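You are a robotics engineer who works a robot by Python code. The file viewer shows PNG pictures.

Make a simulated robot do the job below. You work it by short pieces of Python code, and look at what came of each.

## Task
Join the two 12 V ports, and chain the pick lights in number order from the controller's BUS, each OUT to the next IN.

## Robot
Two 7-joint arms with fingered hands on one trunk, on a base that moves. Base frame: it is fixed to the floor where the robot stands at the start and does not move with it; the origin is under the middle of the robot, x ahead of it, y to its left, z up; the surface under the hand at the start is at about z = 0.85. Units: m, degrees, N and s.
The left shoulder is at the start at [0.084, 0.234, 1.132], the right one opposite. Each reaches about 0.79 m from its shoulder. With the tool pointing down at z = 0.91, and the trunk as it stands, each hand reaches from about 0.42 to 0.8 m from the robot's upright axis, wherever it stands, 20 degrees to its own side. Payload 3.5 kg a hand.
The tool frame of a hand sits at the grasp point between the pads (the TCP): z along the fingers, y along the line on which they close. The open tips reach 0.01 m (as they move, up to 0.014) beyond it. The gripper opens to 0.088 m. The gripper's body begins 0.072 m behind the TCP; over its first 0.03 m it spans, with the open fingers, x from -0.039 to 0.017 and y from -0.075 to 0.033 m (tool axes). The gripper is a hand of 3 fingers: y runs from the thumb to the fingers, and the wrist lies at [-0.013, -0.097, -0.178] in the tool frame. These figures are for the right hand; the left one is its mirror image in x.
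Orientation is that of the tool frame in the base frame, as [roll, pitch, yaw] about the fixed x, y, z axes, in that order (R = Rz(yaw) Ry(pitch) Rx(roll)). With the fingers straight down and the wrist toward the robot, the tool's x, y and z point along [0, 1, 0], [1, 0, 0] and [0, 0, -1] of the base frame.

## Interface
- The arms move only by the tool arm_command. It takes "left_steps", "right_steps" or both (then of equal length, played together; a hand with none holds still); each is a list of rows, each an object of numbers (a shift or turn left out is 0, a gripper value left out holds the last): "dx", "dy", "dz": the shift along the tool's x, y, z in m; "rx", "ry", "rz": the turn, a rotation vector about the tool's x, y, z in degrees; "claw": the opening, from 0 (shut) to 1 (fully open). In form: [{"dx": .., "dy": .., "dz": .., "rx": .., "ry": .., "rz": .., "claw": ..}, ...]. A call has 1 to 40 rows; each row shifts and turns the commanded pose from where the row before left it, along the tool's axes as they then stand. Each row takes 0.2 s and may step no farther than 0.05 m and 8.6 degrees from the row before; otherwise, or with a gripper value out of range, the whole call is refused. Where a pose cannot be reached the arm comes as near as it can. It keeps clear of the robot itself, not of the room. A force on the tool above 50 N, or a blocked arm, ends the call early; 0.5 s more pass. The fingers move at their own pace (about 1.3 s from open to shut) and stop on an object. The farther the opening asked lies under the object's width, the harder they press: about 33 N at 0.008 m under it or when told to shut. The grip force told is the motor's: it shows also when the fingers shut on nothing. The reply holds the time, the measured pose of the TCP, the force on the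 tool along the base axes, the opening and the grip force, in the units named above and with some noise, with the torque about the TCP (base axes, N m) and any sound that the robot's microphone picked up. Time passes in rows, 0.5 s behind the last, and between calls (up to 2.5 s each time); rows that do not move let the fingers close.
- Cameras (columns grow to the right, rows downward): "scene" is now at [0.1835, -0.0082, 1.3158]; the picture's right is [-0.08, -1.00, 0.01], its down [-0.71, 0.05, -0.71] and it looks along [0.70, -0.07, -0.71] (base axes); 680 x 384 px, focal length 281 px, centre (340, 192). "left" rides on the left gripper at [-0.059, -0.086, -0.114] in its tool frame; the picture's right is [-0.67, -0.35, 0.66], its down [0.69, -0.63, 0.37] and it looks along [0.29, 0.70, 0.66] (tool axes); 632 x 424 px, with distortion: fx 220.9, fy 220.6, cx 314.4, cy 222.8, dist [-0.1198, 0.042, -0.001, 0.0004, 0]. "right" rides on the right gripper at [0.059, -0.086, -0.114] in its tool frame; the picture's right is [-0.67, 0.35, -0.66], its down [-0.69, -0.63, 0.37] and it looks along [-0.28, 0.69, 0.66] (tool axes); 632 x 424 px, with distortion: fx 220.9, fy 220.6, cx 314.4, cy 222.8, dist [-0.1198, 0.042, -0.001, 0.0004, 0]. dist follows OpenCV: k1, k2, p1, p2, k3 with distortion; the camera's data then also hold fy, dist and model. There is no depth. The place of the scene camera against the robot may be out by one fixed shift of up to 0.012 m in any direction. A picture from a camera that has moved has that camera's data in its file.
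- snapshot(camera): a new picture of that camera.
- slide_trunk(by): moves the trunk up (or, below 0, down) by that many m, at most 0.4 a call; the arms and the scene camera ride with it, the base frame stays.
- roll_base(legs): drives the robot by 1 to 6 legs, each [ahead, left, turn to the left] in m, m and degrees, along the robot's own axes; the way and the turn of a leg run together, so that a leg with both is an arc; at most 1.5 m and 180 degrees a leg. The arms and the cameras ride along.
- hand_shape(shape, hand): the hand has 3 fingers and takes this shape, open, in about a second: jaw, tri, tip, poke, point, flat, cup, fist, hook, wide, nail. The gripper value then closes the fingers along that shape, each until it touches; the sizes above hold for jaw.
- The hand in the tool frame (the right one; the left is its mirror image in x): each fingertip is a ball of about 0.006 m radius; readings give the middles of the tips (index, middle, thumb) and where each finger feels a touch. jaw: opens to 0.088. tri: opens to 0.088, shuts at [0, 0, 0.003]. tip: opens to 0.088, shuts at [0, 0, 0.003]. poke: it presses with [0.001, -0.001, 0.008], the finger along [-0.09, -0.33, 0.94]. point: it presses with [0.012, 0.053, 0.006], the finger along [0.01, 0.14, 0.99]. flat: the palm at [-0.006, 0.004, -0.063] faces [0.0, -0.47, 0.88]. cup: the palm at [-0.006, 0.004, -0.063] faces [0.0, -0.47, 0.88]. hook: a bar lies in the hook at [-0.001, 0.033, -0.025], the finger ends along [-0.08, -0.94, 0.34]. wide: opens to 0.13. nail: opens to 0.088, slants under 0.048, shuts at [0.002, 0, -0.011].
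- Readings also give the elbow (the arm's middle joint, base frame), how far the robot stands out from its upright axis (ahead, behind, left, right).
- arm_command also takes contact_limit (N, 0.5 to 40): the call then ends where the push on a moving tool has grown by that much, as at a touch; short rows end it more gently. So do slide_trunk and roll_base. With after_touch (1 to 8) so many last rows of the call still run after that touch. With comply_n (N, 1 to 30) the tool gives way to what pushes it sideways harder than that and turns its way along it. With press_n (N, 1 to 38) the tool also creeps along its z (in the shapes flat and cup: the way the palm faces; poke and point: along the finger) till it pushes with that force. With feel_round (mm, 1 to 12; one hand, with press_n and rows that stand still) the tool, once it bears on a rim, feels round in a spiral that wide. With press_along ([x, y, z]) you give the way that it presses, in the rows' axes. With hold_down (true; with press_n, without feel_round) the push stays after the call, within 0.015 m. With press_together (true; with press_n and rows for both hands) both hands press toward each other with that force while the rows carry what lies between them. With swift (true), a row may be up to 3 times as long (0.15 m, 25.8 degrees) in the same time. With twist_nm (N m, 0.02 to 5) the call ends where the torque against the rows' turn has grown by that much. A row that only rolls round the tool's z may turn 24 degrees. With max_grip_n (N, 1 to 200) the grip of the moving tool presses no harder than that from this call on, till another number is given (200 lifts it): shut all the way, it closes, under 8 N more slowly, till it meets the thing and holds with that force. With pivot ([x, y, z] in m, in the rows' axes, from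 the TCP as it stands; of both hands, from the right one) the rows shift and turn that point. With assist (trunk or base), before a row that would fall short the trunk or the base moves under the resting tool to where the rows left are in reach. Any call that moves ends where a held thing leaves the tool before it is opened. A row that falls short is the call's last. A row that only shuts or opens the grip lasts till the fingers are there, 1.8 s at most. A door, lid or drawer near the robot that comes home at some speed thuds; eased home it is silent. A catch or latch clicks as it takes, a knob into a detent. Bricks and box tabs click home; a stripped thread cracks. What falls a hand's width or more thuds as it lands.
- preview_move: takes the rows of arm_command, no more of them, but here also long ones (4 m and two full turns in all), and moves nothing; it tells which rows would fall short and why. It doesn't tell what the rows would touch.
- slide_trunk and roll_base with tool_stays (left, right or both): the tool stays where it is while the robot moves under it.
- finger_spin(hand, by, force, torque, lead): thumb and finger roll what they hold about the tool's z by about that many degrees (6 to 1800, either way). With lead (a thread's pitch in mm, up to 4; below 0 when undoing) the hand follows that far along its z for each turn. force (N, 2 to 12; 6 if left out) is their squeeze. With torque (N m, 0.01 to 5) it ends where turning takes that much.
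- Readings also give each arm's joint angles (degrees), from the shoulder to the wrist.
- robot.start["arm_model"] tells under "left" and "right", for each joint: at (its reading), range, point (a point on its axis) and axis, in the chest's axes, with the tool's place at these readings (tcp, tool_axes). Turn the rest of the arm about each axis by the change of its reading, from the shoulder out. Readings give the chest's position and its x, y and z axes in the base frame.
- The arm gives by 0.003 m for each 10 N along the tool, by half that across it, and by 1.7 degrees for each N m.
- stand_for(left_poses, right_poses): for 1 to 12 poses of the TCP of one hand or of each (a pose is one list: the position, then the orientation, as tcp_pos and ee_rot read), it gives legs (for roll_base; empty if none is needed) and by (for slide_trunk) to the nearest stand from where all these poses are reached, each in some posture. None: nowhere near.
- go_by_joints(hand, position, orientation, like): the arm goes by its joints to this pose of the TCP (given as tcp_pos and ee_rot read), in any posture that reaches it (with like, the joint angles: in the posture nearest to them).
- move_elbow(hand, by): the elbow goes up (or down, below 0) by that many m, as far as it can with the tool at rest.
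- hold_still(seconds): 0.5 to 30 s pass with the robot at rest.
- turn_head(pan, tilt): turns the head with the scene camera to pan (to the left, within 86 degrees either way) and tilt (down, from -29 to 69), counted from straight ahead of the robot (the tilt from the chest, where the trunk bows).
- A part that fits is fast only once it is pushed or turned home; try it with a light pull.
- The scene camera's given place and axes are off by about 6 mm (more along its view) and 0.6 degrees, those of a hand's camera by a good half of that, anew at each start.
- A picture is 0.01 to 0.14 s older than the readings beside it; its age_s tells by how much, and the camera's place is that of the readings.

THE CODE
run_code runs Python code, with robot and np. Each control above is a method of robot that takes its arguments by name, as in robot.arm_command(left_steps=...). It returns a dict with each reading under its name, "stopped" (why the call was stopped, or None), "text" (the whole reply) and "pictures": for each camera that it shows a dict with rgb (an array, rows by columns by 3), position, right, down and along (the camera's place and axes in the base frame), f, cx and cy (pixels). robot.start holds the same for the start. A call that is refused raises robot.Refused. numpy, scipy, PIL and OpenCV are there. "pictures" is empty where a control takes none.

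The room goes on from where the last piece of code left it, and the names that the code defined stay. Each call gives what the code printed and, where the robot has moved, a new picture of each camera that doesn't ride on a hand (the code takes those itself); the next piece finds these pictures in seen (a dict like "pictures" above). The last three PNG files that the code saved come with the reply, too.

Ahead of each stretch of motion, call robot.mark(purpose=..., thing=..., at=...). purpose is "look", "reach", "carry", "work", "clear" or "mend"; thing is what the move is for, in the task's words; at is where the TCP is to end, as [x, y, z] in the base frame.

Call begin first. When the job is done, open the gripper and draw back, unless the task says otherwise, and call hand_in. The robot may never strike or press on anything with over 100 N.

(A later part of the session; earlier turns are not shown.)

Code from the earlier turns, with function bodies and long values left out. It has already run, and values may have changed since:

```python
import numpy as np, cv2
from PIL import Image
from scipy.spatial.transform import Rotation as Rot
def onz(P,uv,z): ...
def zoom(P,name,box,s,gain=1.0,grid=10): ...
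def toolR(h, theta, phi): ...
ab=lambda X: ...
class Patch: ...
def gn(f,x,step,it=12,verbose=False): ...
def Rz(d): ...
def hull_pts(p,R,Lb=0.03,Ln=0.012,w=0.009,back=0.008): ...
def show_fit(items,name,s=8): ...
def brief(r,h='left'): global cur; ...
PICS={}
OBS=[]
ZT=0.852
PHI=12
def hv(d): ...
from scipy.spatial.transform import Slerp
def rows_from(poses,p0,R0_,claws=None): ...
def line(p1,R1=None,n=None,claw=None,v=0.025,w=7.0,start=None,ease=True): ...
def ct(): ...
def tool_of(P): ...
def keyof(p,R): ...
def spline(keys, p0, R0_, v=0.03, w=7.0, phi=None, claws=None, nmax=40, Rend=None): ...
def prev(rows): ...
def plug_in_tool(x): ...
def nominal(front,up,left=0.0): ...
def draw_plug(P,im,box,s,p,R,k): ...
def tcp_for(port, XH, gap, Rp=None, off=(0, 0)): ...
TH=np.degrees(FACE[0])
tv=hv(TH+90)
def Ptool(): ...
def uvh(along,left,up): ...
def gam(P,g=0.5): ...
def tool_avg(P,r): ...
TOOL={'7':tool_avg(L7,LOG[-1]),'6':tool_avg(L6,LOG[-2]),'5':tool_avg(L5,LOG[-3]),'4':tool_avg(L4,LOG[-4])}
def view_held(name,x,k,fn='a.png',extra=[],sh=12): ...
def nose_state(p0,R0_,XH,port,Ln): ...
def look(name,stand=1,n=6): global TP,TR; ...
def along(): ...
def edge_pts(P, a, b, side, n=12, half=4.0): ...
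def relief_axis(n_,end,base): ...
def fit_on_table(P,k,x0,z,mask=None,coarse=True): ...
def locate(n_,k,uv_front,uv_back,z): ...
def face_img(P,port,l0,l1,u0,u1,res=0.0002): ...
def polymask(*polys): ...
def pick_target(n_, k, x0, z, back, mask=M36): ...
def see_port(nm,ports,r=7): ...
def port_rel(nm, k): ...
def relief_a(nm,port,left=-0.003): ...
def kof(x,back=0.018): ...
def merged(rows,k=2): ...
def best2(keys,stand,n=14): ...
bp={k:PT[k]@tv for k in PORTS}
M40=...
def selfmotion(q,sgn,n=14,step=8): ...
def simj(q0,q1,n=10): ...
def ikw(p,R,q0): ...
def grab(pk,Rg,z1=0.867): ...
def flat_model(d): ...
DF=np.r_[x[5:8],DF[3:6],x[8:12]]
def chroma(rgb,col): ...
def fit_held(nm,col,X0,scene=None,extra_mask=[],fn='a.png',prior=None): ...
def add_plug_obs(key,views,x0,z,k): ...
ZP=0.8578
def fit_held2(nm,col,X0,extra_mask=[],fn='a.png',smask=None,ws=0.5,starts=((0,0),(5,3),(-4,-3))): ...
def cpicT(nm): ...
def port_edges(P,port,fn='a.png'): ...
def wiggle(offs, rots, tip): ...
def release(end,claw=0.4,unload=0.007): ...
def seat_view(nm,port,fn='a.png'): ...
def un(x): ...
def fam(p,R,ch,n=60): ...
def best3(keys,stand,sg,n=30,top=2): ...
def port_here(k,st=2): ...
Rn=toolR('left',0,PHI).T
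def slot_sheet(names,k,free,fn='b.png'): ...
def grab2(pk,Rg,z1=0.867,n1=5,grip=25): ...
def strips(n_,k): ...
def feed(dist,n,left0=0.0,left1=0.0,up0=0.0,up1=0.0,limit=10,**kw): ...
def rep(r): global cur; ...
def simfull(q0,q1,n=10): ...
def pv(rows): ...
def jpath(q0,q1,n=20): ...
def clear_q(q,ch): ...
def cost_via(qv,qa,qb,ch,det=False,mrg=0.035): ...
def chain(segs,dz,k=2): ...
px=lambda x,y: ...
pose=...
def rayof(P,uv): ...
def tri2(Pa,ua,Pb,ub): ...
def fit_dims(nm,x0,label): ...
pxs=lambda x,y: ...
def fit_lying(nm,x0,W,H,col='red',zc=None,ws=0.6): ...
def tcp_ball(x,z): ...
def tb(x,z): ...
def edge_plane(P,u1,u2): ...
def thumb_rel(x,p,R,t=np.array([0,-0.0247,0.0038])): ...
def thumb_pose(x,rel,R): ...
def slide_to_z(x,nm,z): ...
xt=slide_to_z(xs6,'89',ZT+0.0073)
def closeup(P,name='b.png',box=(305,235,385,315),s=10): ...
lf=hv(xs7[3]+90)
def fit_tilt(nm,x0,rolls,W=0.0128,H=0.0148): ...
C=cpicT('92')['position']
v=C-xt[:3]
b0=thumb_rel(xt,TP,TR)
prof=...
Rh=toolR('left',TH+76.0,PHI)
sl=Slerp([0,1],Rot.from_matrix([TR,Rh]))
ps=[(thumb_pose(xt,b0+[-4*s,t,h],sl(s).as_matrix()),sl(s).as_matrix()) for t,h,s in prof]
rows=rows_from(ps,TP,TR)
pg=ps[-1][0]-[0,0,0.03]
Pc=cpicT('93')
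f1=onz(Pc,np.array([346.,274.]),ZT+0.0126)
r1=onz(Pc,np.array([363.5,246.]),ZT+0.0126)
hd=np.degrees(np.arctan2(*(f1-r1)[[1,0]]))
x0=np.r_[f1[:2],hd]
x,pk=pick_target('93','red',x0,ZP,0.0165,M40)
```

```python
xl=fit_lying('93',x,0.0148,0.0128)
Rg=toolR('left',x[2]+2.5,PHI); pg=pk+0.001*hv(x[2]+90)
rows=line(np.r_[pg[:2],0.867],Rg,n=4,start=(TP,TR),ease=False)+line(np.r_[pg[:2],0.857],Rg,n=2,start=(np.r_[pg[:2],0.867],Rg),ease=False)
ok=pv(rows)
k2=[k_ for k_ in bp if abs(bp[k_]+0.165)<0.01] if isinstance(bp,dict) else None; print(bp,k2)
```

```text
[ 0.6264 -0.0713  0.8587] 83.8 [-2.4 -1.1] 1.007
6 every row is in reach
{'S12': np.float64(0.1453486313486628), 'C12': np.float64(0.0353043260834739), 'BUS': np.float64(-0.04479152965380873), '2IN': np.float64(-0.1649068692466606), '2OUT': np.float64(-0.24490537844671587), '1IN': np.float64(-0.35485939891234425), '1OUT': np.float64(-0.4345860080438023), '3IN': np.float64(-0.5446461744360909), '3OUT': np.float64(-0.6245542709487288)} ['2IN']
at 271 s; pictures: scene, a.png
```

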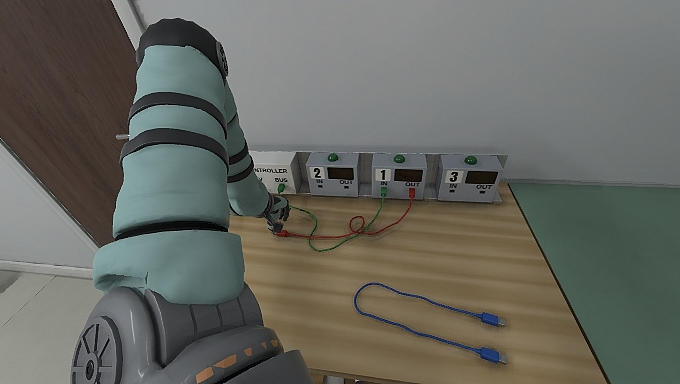

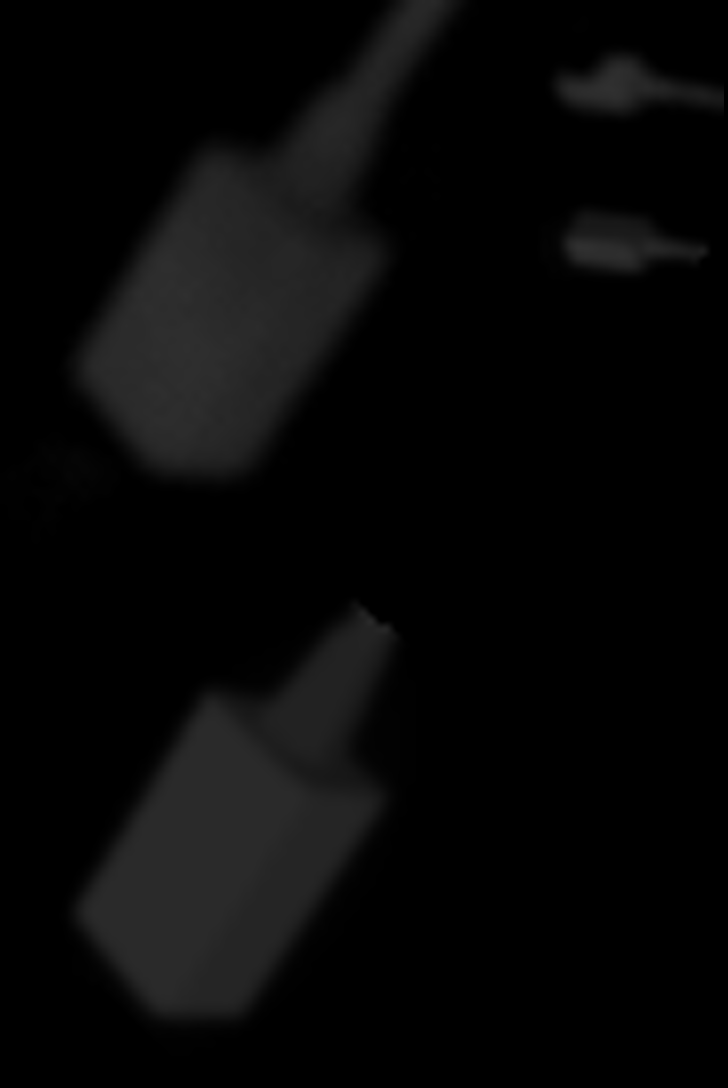

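```python
Rg=toolR('left',TH+88.2,PHI); pg=pk+0.0007*hv(x[2]+90)
robot.mark(purpose='reach',thing='free red plug',at=np.r_[pg[:2],0.8615].tolist())
r=grab2(pg,Rg,n1=4,grip=18)
P,S=look('94',stand=2,n=6); closeup(P,box=(290,205,400,315),s=8)
XH=np.r_[Rn@[0.0165,-0.0025,-0.0022],-4,0,0]
XH1=fit_held2('94','red',XH); print(XH1)
```

```text
{'stopped': None, 'time_s': 275.8, 'left_tcp_pos': [0.6305, 0.0499, 0.863], 'left_ee_rot': [179.7, -11.9, 100.9], 'left_wrist_force': [0.5, -0.5, -0.2], 'left_ft_torque': [-0.01, -0.03, 0.01], 'left_opening': 0.0162, 'left_finger_force': 18.2, 'left_joint angles': [-59.6, 135.0, -18.7, 110.7, 163.4, 38.4, -21.9], 'left_elbow': [0.492, -0.0343, 1.3208]}
   left_mean force : [-0.18, 0.01, 0.16]
   left_touch : [[-0.0044, 0.0101, 0.0026], [0.0099, 0.0096, 0.0035], [-0.0008, -0.0058, 0.0014]]
   right_mean force : [-0.1, -0.07, 0.06]
   left joints allow a turn about the tool's z of : [30.0, 0.0]
   a touch in row 9; it went on from row 10 : 
[[-0.005, 0.0133, 0.003], [0.0094, 0.0129, 0.0035], [-0.0011, -0.0101, 0.0015]]
tool [0.63   0.0497 0.8625] [179.74 -11.91 100.89] panel [ 0.6258 -0.0879  0.8625 88.3797]
  front [14.6 -4.3 -3.2] tip [25.8 -5.5 -4. ] ypr [-6.5 -3.9 -3.3] scene off [-3.3  5.3  0.7] 2.711
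  front [14.  -2.9 -1.6] tip [25.2 -3.9 -2.1] ypr [-5.4 -2.7 -0.1] scene off [-3.3  5.7  1. ] 2.711
  front [14.  -2.3 -0.9] tip [25.2 -3.3 -1.3] ypr [-4.8 -1.7 -0.5] scene off [-4.   5.   1.7] 2.714
[ 0.0136181   0.0042571   0.0061661  -6.50914413 -3.89287101 -3.31599164]
at 276 s; pictures: scene, b.png, a.png
```

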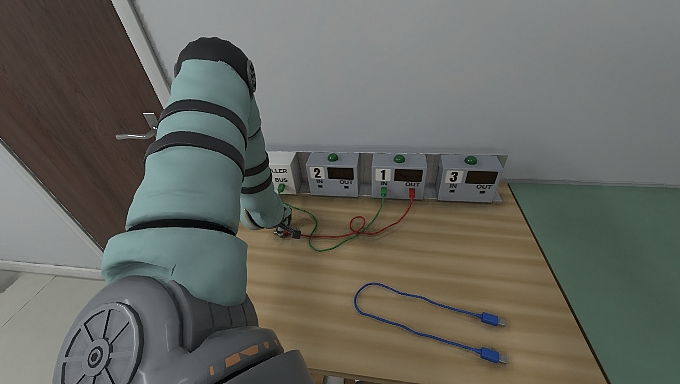

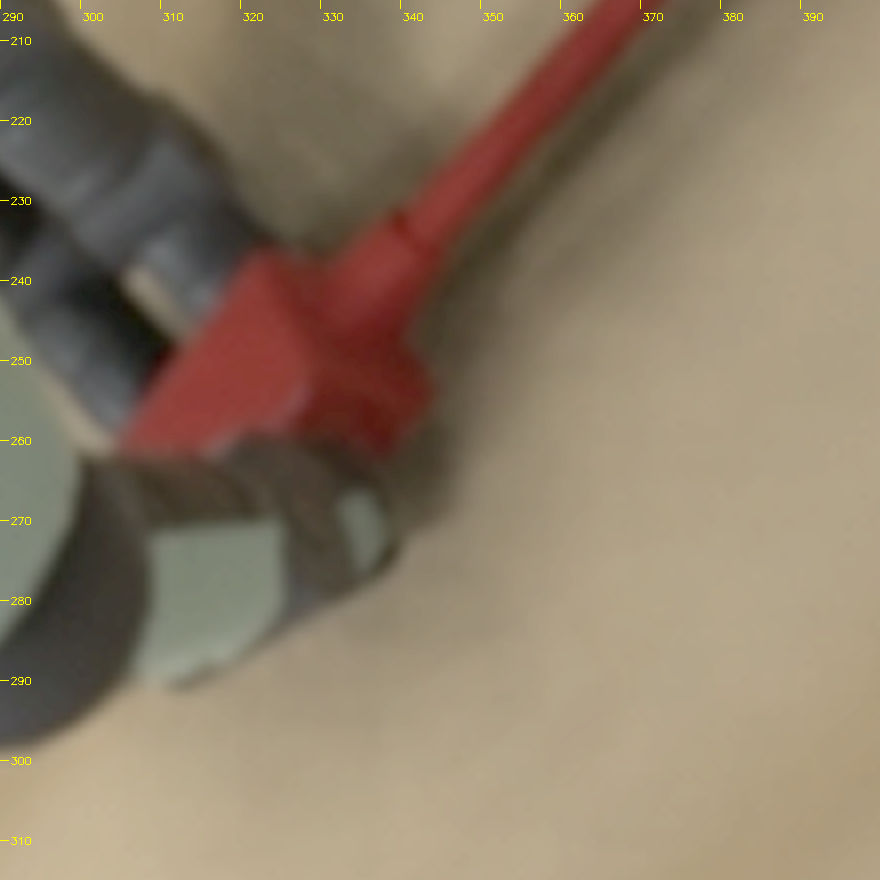

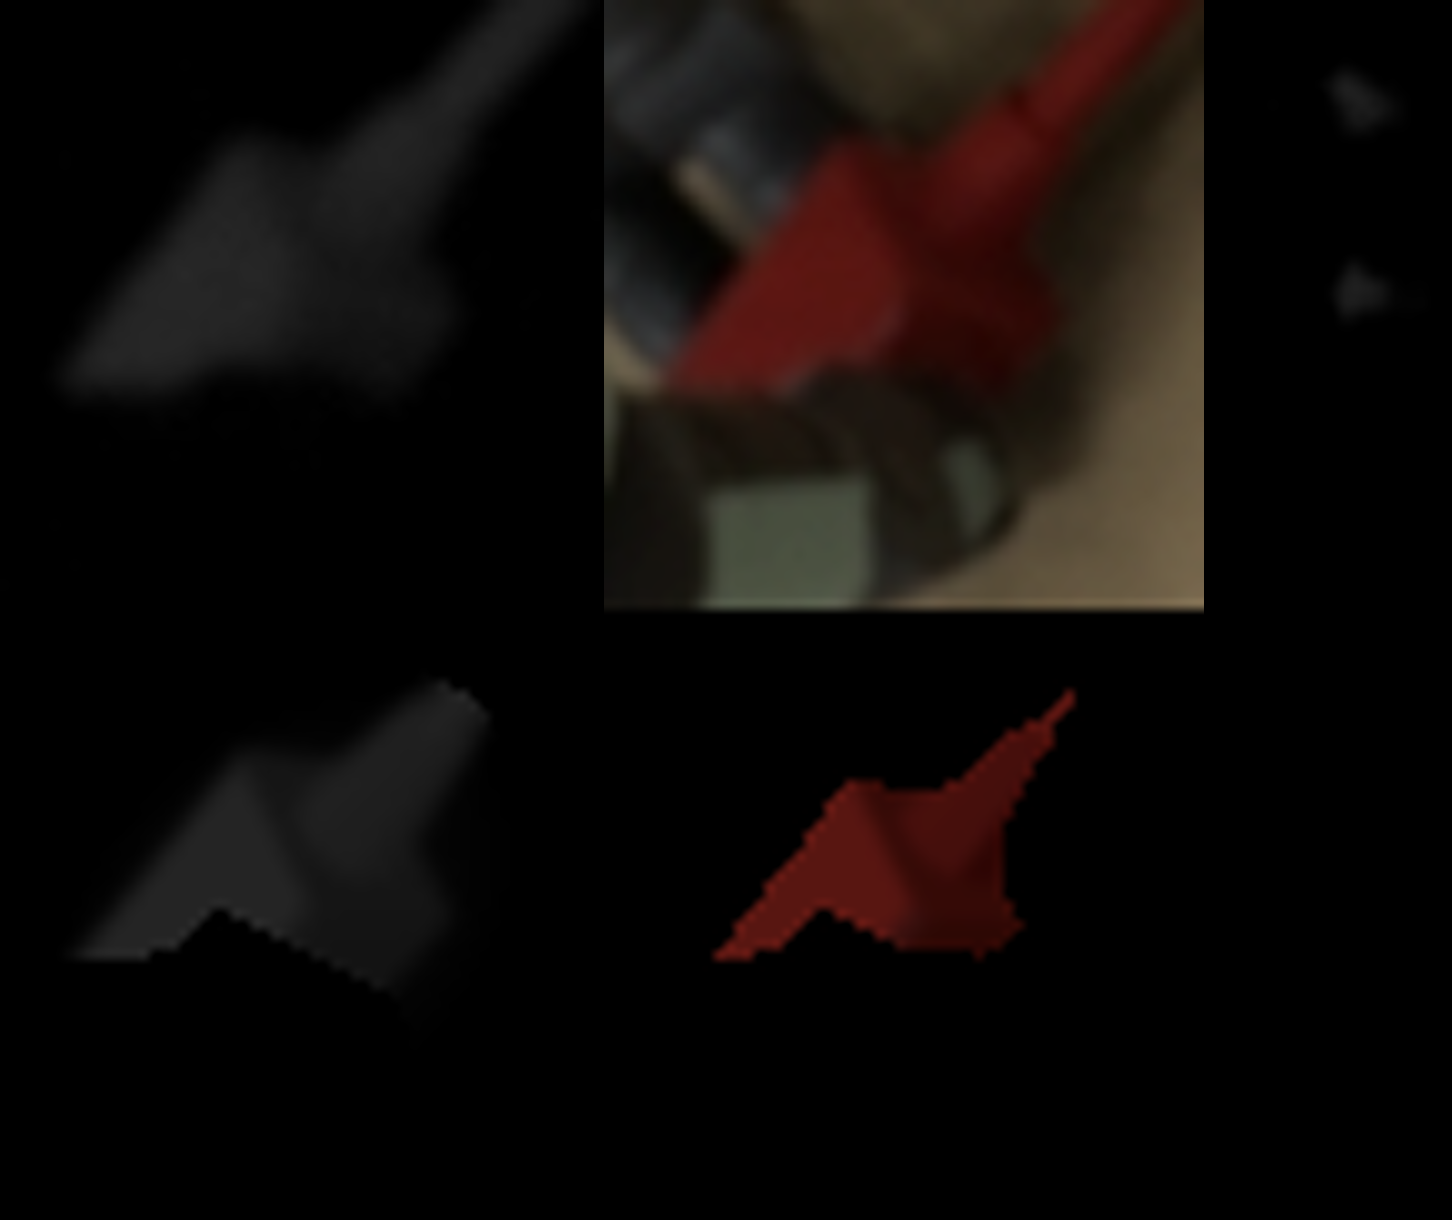

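```python
ims=[]
for nm in ['65','67','69','71','75','94']:
    if 'L'+nm not in PICS: continue
    Q=PICS['L'+nm]; im=zoom(Q,None,(295,222,360,295),6.5,1.0,grid=10); im=np.ascontiguousarray(np.clip((im/255.)**0.6*1.3*255,0,255).astype(np.uint8)); cv2.putText(im,nm,(40,45),0,0.7,(255,255,0),2); ims.append(im); print(nm,keyof(*TOOL[nm]).round(4))
while len(ims)<6: ims.append(ims[0]*0)
Image.fromarray(np.vstack([np.hstack(ims[i:i+3]) for i in range(0,6,3)])).save('b.png')
XA=fit_held2('67','red',XH,fn='c.png')
XB=fit_held2('94','red',XH,ws=0.01)
print(ab(port_here('2IN')),ab(port_here('1OUT')))
```

```text
65 [  0.5651   0.142    0.8622 132.9912]
67 [ 0.7306 -0.4333  0.9054 -2.0973]
69 [ 0.753  -0.4318  0.9059 -2.0587]
71 [ 0.768  -0.4324  0.9067 -2.1362]
75 [  0.5071   0.0187   0.8621 111.1199]
94 [ 0.6258 -0.0879  0.8625 88.3797]
  front [17.1 -0.9 -1.1] tip [28.4 -1.2 -0.5] ypr [-1.7  2.7 -0.9] scene off [ 0.2 -0.8  0.1] 1.522
  front [16.9 -0.1 -0. ] tip [28.1  0.   1. ] ypr [ 0.6  5.4 -0.4] scene off [ 0.1 -0.7 -0. ] 1.554
  front [17.1 -1.5 -1.7] tip [28.4 -2.2 -1.6] ypr [-3.5  0.6 -1.4] scene off [ 0.1 -0.8  0.1] 1.504
  front [14.2 -2.3 -0.8] tip [25.5 -3.  -0.9] ypr [-3.6 -0.5 -0.7] scene off [-0.  0.  0.] 1.467
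  front [14.3 -2.2 -0.8] tip [25.6 -2.9 -0.9] ypr [-3.4 -0.3  0.8] scene off [-0.  0.  0.] 1.469
  front [14.  -2.3 -0.9] tip [25.3 -3.2 -1.1] ypr [-4.3 -1.2 -0.9] scene off [-0.  0.  0.] 1.47
[ 0.7817 -0.163   0.9041] [ 0.7824 -0.4333  0.9041]
at 276 s; pictures: b.png, c.png, a.png
```

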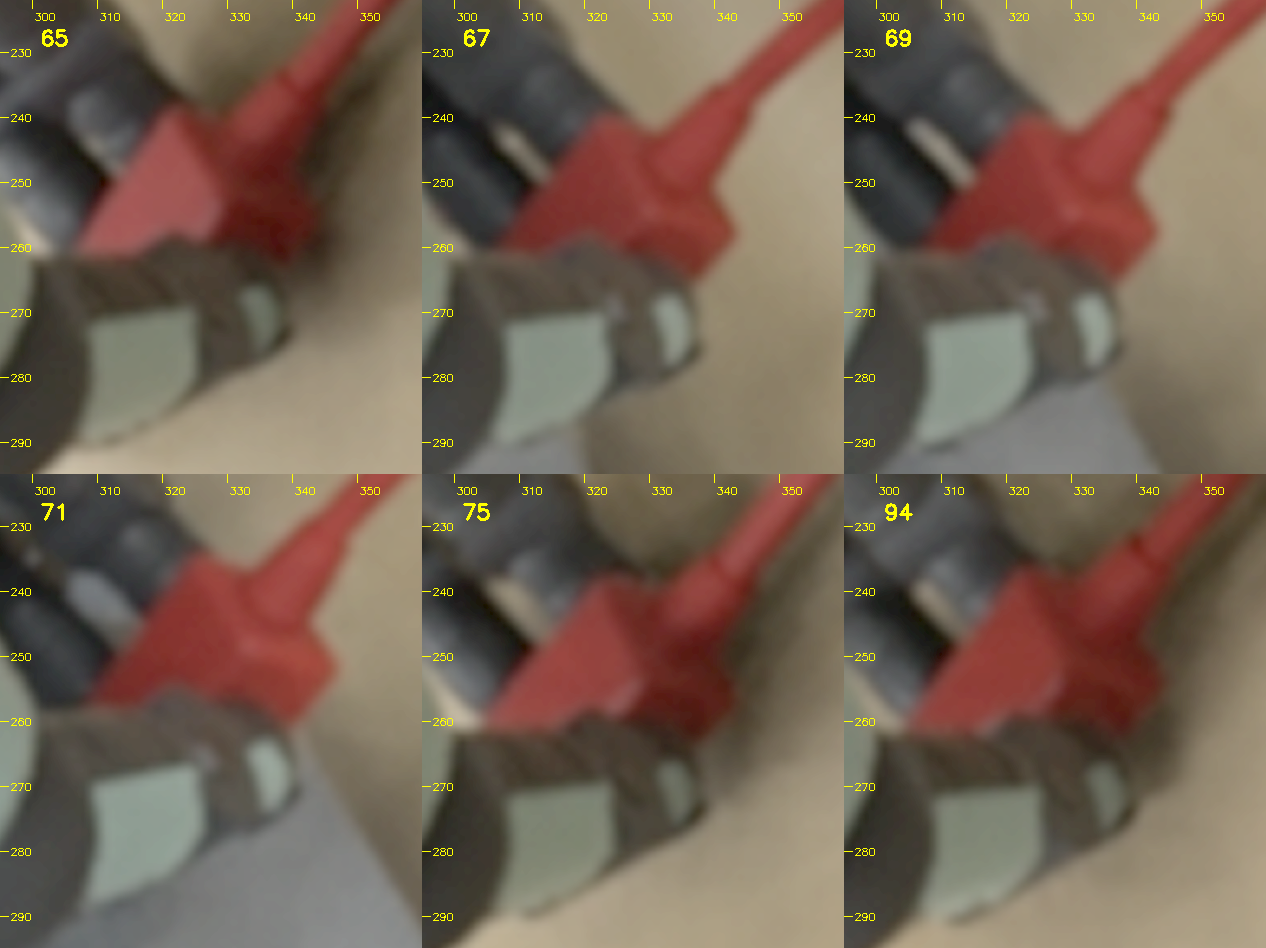

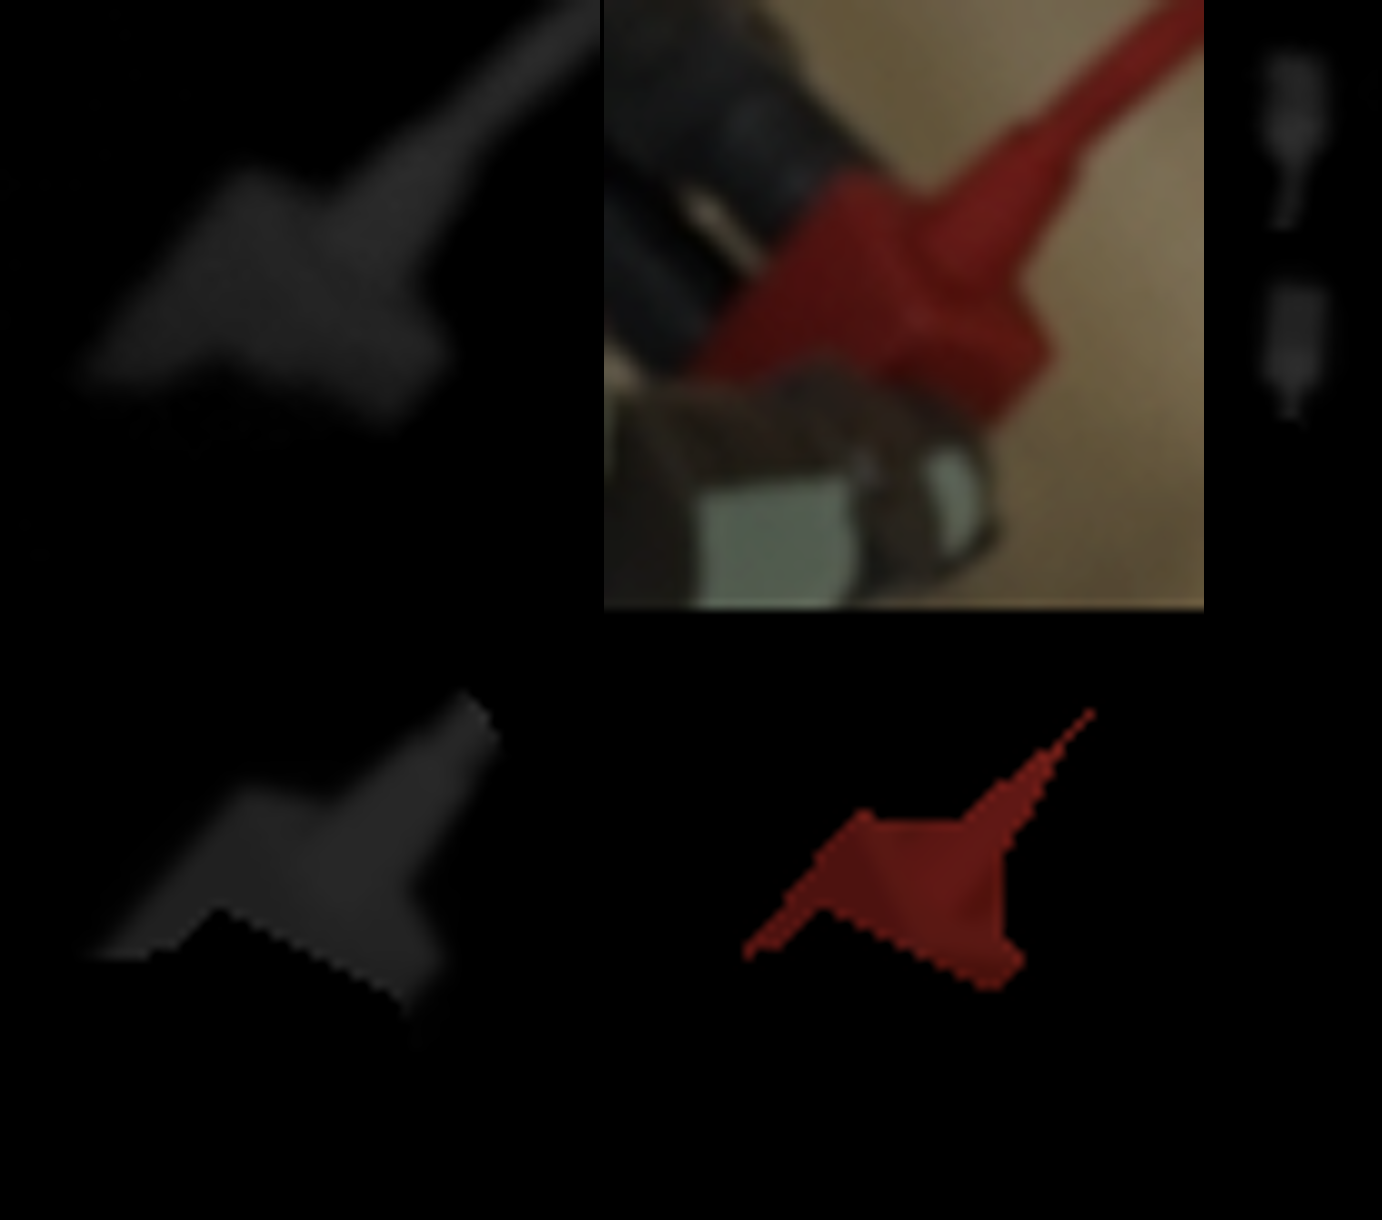

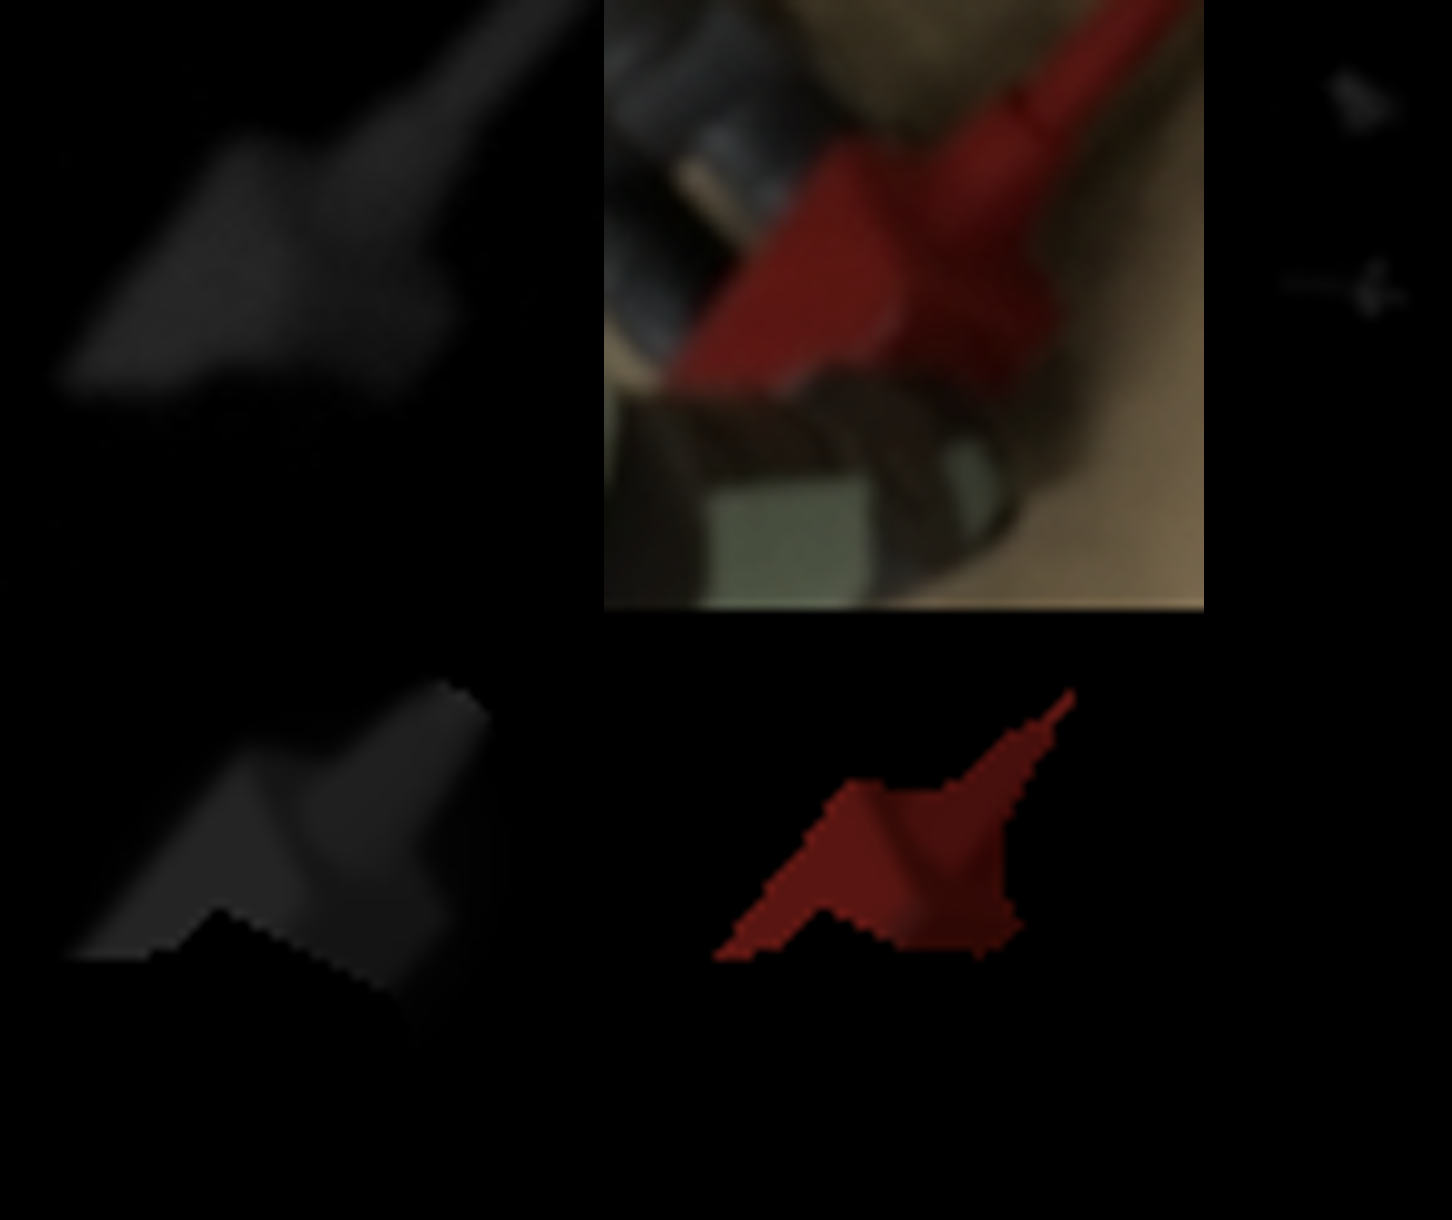

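```python
for k_ in TOOL:
    kk=keyof(*TOOL[k_])
    if kk[0]>0.72 and kk[2]<0.92: print(k_,kk.round(4))
print('65'); _=fit_held2('65','red',XH,ws=0.01,starts=((-4,-3),))
print('75'); _=fit_held2('75','red',XH,ws=0.01,starts=((-4,-3),))
print('71'); _=fit_held2('71','red',np.r_[Rn@[0.014,-0.0025,-0.0022],-2,0,0],ws=0.3,starts=((-2,0),))
```

```text
7 [0.7252 0.0372 0.905  0.2704]
8 [ 0.7543  0.0377  0.9055 -3.6097]
9 [ 0.761   0.0381  0.909  -5.4679]
10 [ 0.7605  0.0375  0.9069 -5.513 ]
11 [ 0.7578  0.039   0.9065 -5.3413]
12 [ 0.7642  0.0373  0.9073 -5.6012]
13 [ 0.7643  0.0366  0.9083 -5.669 ]
19 [ 0.7277  0.1497  0.9093 -1.926 ]
20 [ 0.7514  0.1477  0.908  -2.1053]
21 [ 0.763   0.1463  0.909  -2.2352]
22 [ 0.7681  0.1463  0.9083 -2.2169]
28 [ 0.7207 -0.0417  0.9084  3.7686]
29 [ 0.75   -0.044   0.9044 -0.8119]
30 [ 0.7561 -0.0439  0.906  -0.8993]
31 [ 0.7562 -0.0447  0.9074 -0.7304]
32 [ 0.7544 -0.0443  0.9048  0.5036]
33 [ 0.7632 -0.0458  0.9062  0.3685]
34 [ 0.7692 -0.0453  0.9057 -0.1094]
41 [ 0.7468 -0.3519  0.9057  0.9873]
42 [ 0.7626 -0.3583  0.9084  0.6737]
43 [ 0.7502 -0.3525  0.9066  1.2826]
44 [ 0.7503 -0.3526  0.9064  1.2791]
45 [ 0.7503 -0.3526  0.9064  1.2794]
46 [ 0.7491 -0.353   0.9075  7.1176]
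47 [ 0.752  -0.3523  0.9058  7.069 ]
48 [ 0.752  -0.3522  0.9058  7.0745]
49 [ 0.7519 -0.3522  0.9058  7.066 ]
50 [ 0.7606 -0.3534  0.9077  5.2088]
51 [ 0.7453 -0.3532  0.9064  5.3113]
52 [ 0.7453 -0.3531  0.9064  5.313 ]
53 [ 0.7453 -0.3531  0.9064  5.309 ]
57 [ 0.7373 -0.3514  0.906   0.8965]
58 [ 0.7526 -0.3515  0.9061  0.8771]
59 [ 0.7587 -0.352   0.9082  0.768 ]
60 [ 0.7683 -0.3525  0.9062  0.6725]
61 [ 0.7678 -0.3531  0.9066  0.5973]
67 [ 0.7306 -0.4333  0.9054 -2.0973]
68 [ 0.7513 -0.4315  0.9064 -2.0903]
69 [ 0.753  -0.4318  0.9059 -2.0587]
70 [ 0.759  -0.4331  0.9076 -2.0448]
71 [ 0.768  -0.4324  0.9067 -2.1362]
76 [ 0.73   -0.161   0.9054  0.6728]
77 [ 0.7298 -0.1608  0.9055  0.7051]
78 [  0.7482  -0.1613   0.905  -14.5599]
65
  front [16.1 -1.7 -1.7] tip [27.4 -1.9 -1.7] ypr [-1.1 -0.2 -3.2] scene off [ 0. -0. -0.] 1.68
75
  front [15.7 -4.3 -2.4] tip [26.9 -5.9 -2.7] ypr [-8.  -1.5 -0.4] scene off [-0.  0.  0.] 1.982
71
  front [11.6 -0.9 -2. ] tip [22.8 -1.7 -2.9] ypr [-4.3 -4.6 -3.7] scene off [-0.  -1.  -0.2] 1.831
at 276 s; pictures: a.png
```

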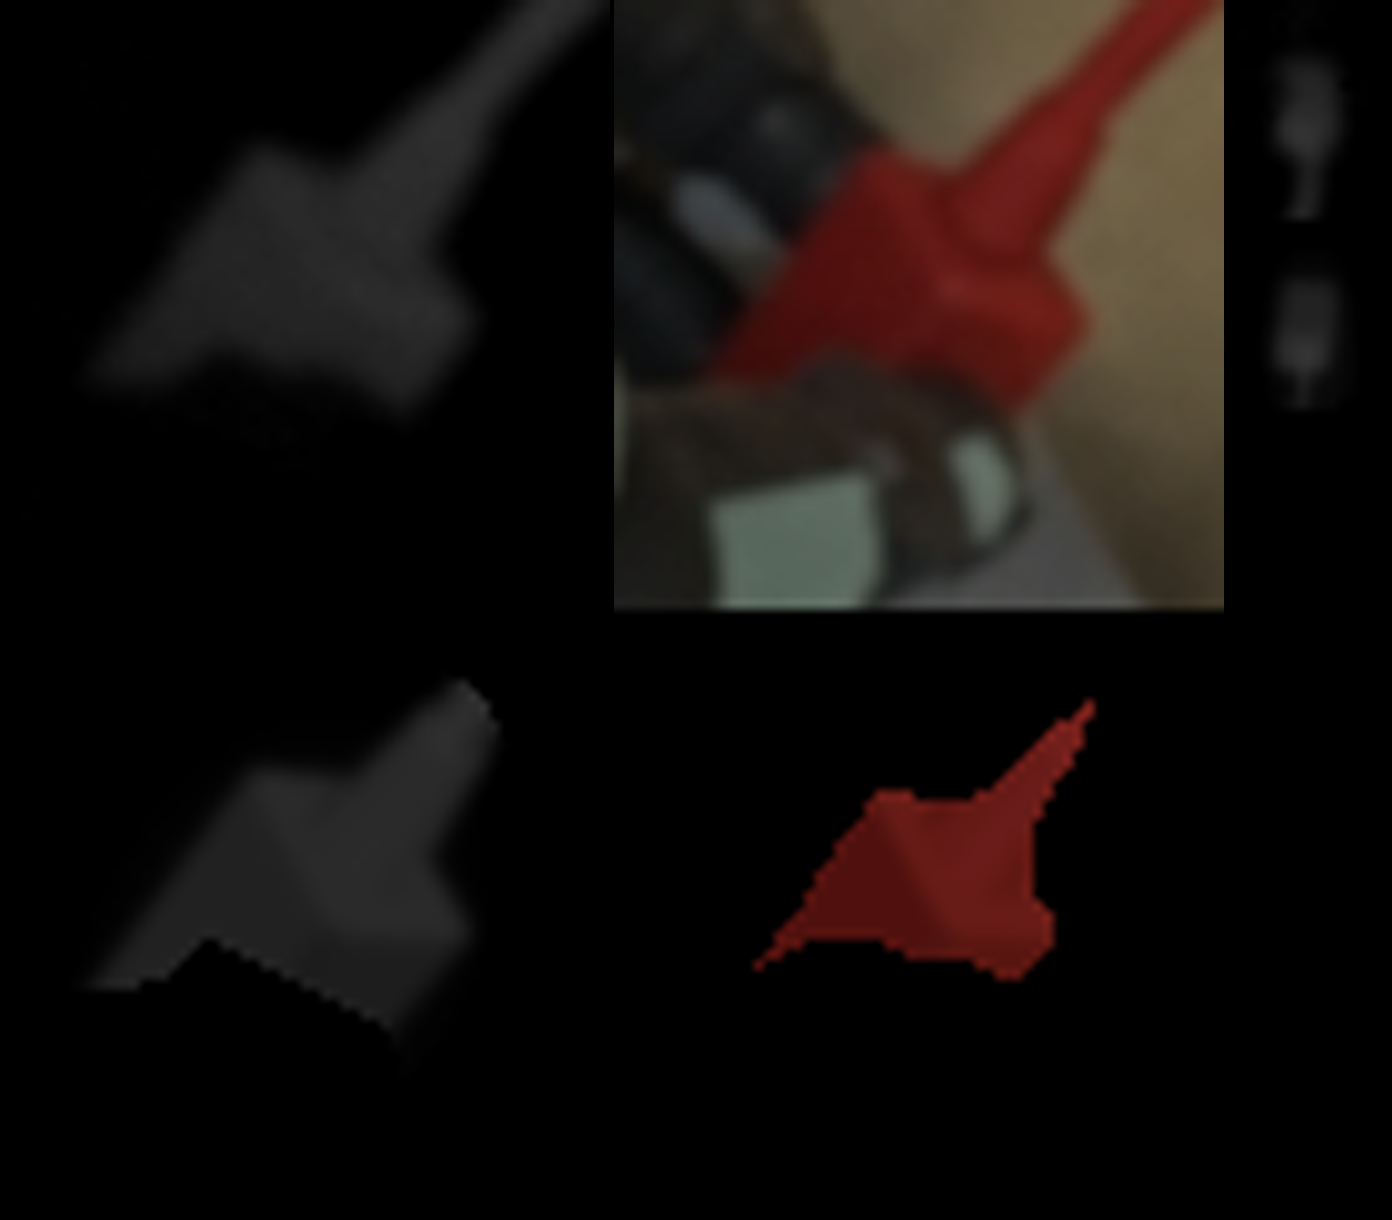

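```python
XH=np.r_[Rn@[0.0145,-0.0024,-0.0012],-3.8,0,0]
port=port_here('2IN')-0.001*tv
pe,Re=tcp_for(port,XH,0.035,Rp=Rz(TH-4.0)); ke=keyof(pe,Re); print(ke)
keys=[(0.628,-0.092,0.885,82),(0.655,-0.125,0.915,50),(0.70,-0.155,0.915,14),tuple(ke)]
rows=spline(keys,TP,TR,v=0.018,w=6.0,Rend=Re)
if pv(rows):
    robot.mark(purpose='carry',thing='red plug to the IN port of light 2',at=pe.tolist())
    r=robot.arm_command(left_steps=rows); brief(r); print(r['left_fingertips'])
    P,S=look('95',stand=2,n=8); closeup(P,box=(280,215,390,345),s=7)
    XH1=fit_held2('95','red',XH)
    zoom(S,'c.png',(265,160,445,275),6,1.1,grid=0)
```

```text
[ 0.73221505 -0.16158219  0.90533942 -0.2       ]
18 every row is in reach
{'stopped': None, 'time_s': 279.9, 'left_tcp_pos': [0.75, 0.0024, 0.9048], 'left_ee_rot': [180.0, -12.2, 12.8], 'left_wrist_force': [0.6, 0.1, -0.7], 'left_ft_torque': [0.0, 0.0, 0.0], 'left_opening': 0.0158, 'left_finger_force': 17.6, 'left_joint angles': [-3.8, 94.4, -25.2, 63.6, -40.2, 58.8, 58.7], 'left_elbow': [0.4449, 0.0692, 1.2068]}
   left_touch : [[-0.0059, 0.0099, 0.0022], [0.0081, 0.0098, 0.0024], [-0.0015, -0.0061, 0.0012]]
   left joints allow a turn about the tool's z of : [240.0, -230.0]
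[[-0.005, 0.0133, 0.003], [0.0094, 0.0129, 0.0035], [-0.0011, -0.0087, 0.0011]]
tool [0.7498 0.002  0.9046] [179.97 -12.21  12.74] panel [ 0.7324 -0.1604  0.9046  0.231 ]
  front [13.4 -2.  -0.8] tip [24.6 -3.1 -1.6] ypr [-5.6 -4.2 -3.1] scene off [ 0.1 -1.1 -0.7] 1.652
  front [13.4 -1.5 -0.3] tip [24.6 -2.4 -0.9] ypr [-4.6 -3.1 -0.9] scene off [-0.  -1.3 -0.6] 1.661
  front [13.6 -2.4 -1.4] tip [24.8 -3.6 -2.3] ypr [-6.  -4.7 -3. ] scene off [ 0.1 -0.8 -0.6] 1.657
at 280 s; pictures: scene, b.png, a.png, c.png
```

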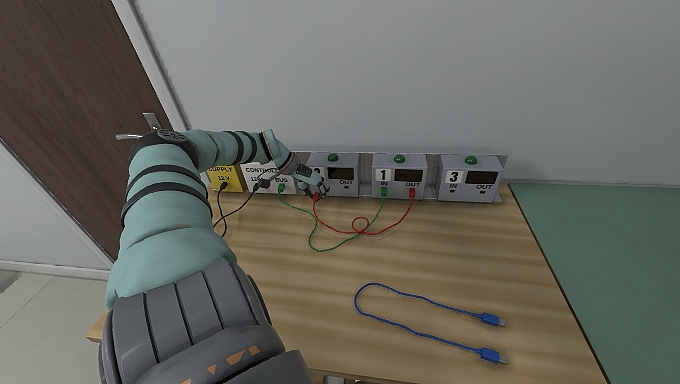

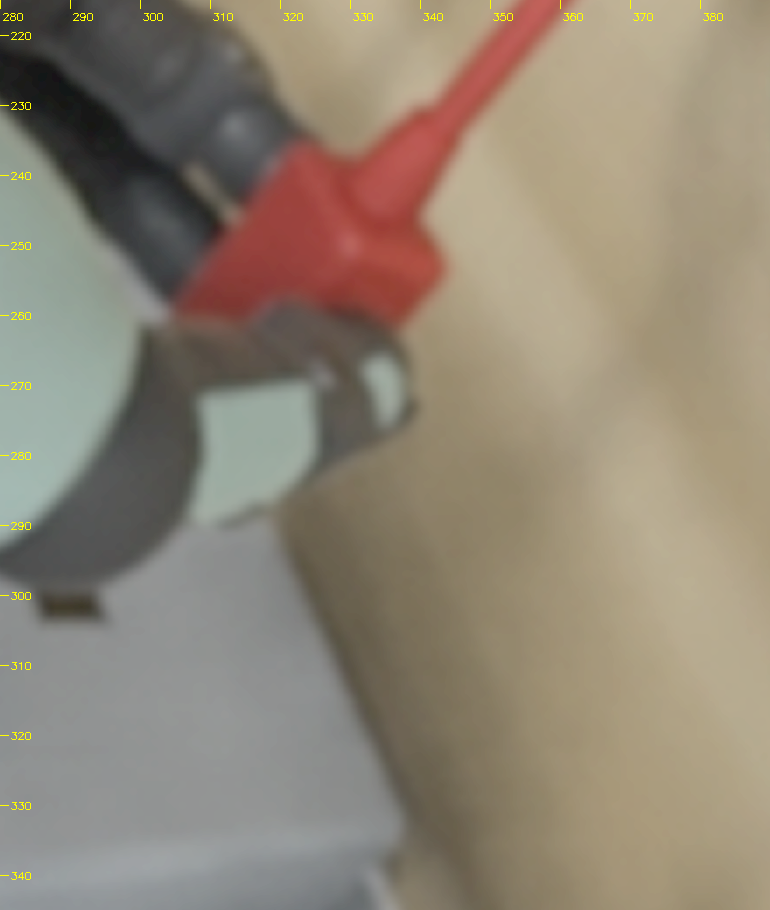

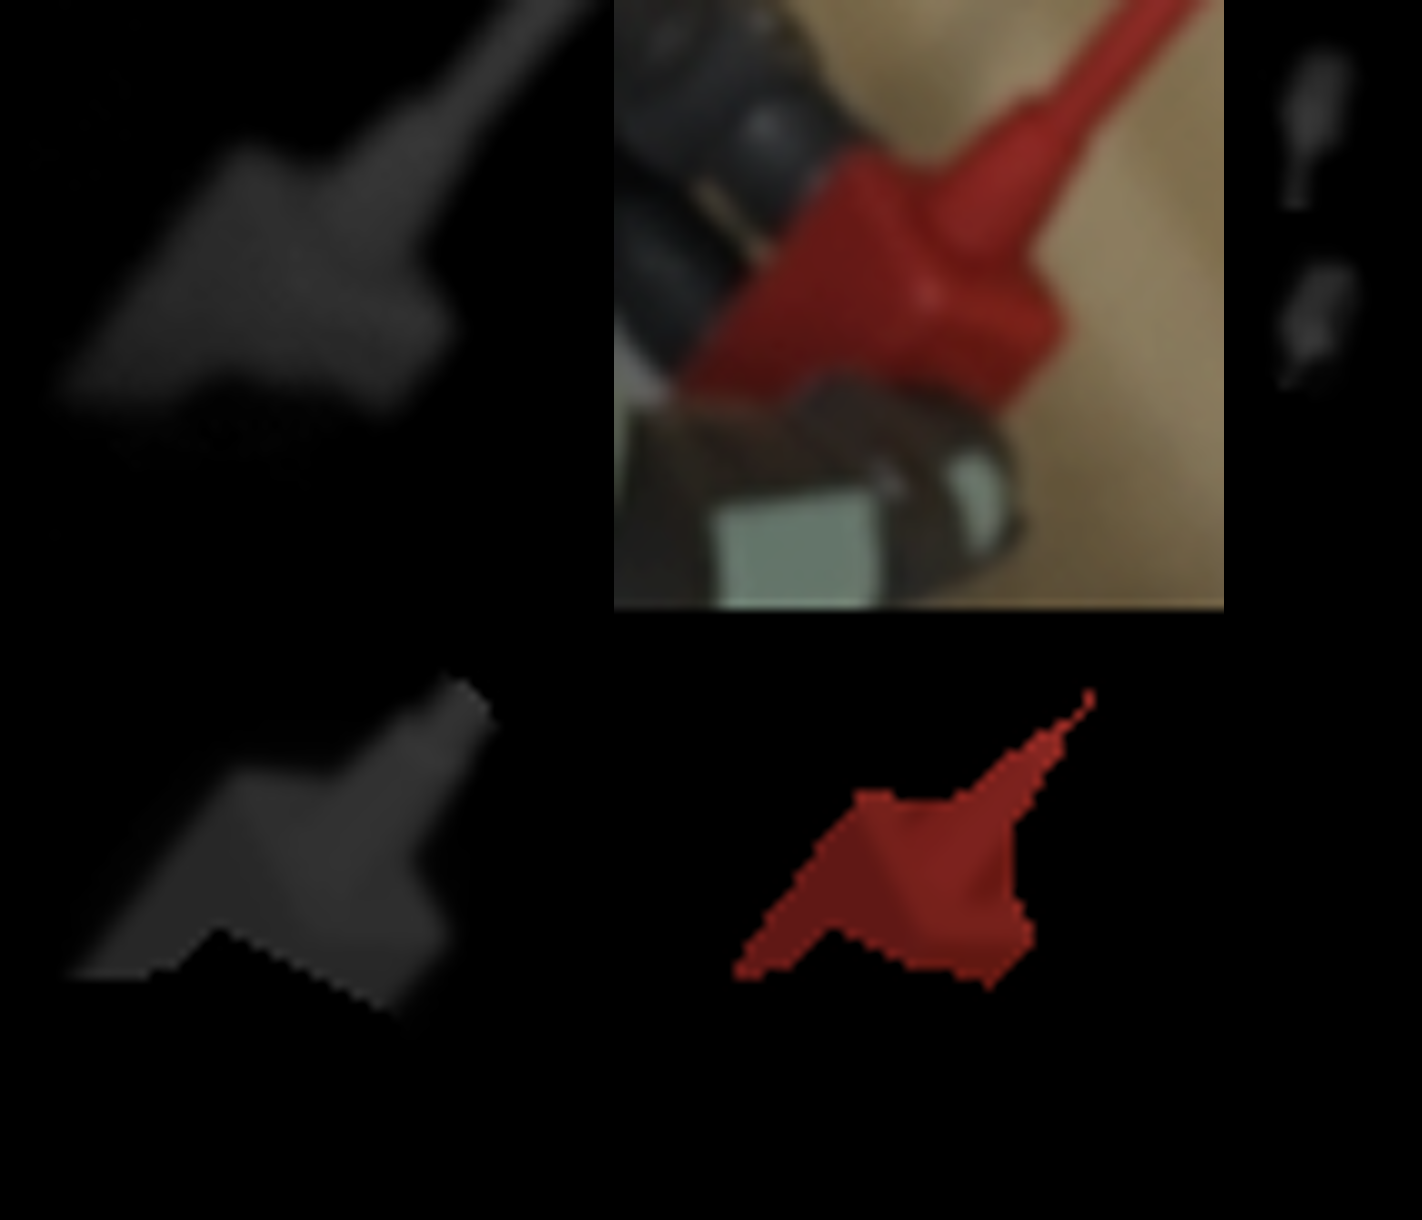

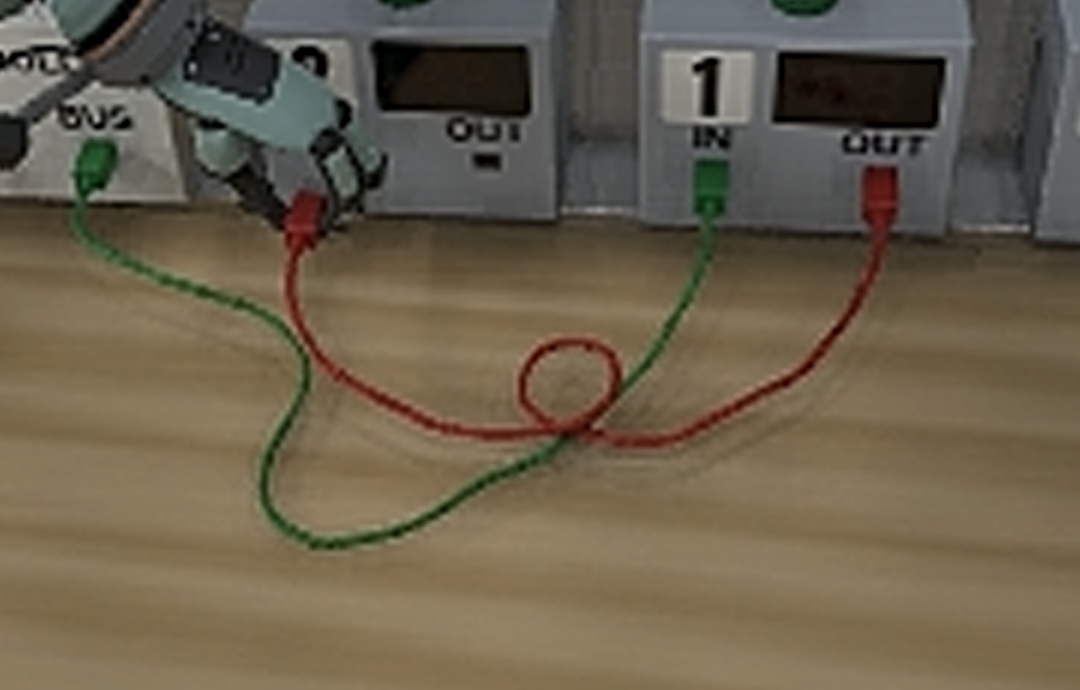

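```python
print(port_edges(cpicT('95'),port))
print(port_edges(cpicT('67'),port_here('1OUT')-0.001*tv))
XH=np.r_[Rn@[0.0138,-0.0023,-0.0009],-4.5,-1.5,-1]
nose_state(TP,TR,XH,port,0.0122)
XHA=np.r_[Rn@[0.0168,-0.0012,-0.0013],-2.3,1.0,-1]
for nm in ('67','68','69'): nose_state(*TOOL[nm],XHA,port_here('1OUT')-0.001*tv,0.0122)
```

```text
left edge 7.0 right edge -7.9 top 5.2 bottom -3.6
(np.float64(0.007), np.float64(-0.0079), np.float64(0.005200000000000001), np.float64(-0.0036000000000000003))
left edge 6.1 right edge -3.0 top 4.0 bottom -4.7
(np.float64(0.0061), np.float64(-0.003), np.float64(0.004), np.float64(-0.0047))
at 280 s; pictures: a.png
```

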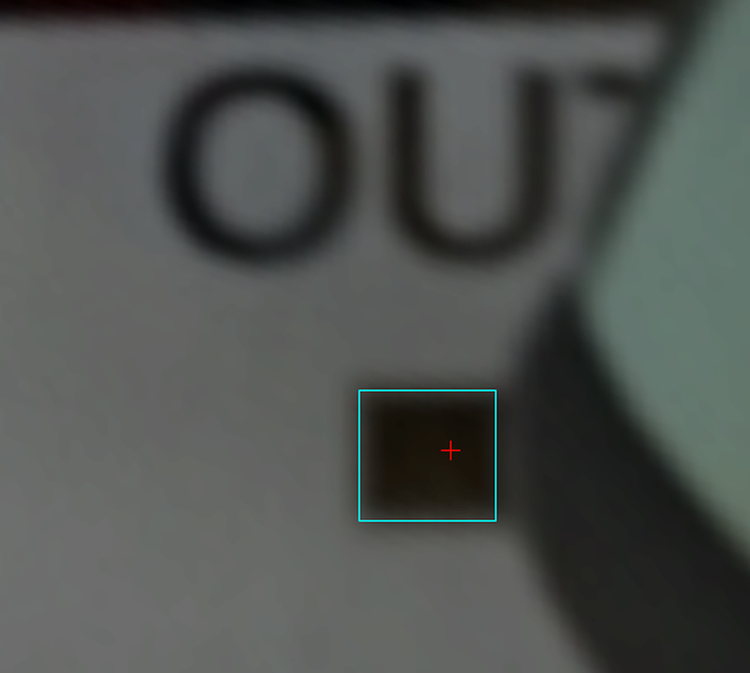

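```python
print([(o[0],o[1]) for o in OBS if o[1] in ('2IN','2OUT','3IN')][-40:])
print(nose_state(TP,TR,XH,port,0.0122))
for nm in ('67','68','69'): print(nose_state(*TOOL[nm],XHA,port_here('1OUT')-0.001*tv,0.0122))
```

```text
[('S50', '2IN'), ('S50', '3IN'), ('S51', '2IN'), ('S51', '3IN'), ('S52', '2IN'), ('S52', '3IN'), ('S53', '2IN'), ('S53', '3IN'), ('S55', '3IN'), ('S57', '2IN'), ('S57', '3IN'), ('S58', '2IN'), ('S58', '3IN'), ('S59', '2IN'), ('S59', '3IN'), ('S60', '2IN'), ('S60', '3IN'), ('S67', '2IN'), ('S67', '2OUT'), ('S67', '3IN'), ('S68', '2IN'), ('S68', '2OUT'), ('S68', '3IN'), ('S69', '2IN'), ('S69', '2OUT'), ('S69', '3IN'), ('S70', '2IN'), ('S70', '2OUT'), ('S70', '3IN'), ('S76', '2OUT'), ('S76', '3IN'), ('S77', '2OUT'), ('S77', '3IN'), ('S78', '2OUT'), ('S78', '3IN'), ('S82', '2IN'), ('S82', '2OUT'), ('S82', '3IN'), ('L82', '2IN'), ('L82', '2OUT')]
tip: depth -23.3 left 0.5 up -0.6 mm; yaw -4.3 pitch -1.3
tip: depth -23.0 left -1.8 up 0.2 mm; yaw -4.4 pitch 1.0
tip: depth -2.2 left -0.0 up 1.2 mm; yaw -4.4 pitch 1.1
tip: depth -0.5 left -0.2 up 0.7 mm; yaw -4.3 pitch 1.1
at 280 s; pictures: none, as the robot has not moved
```

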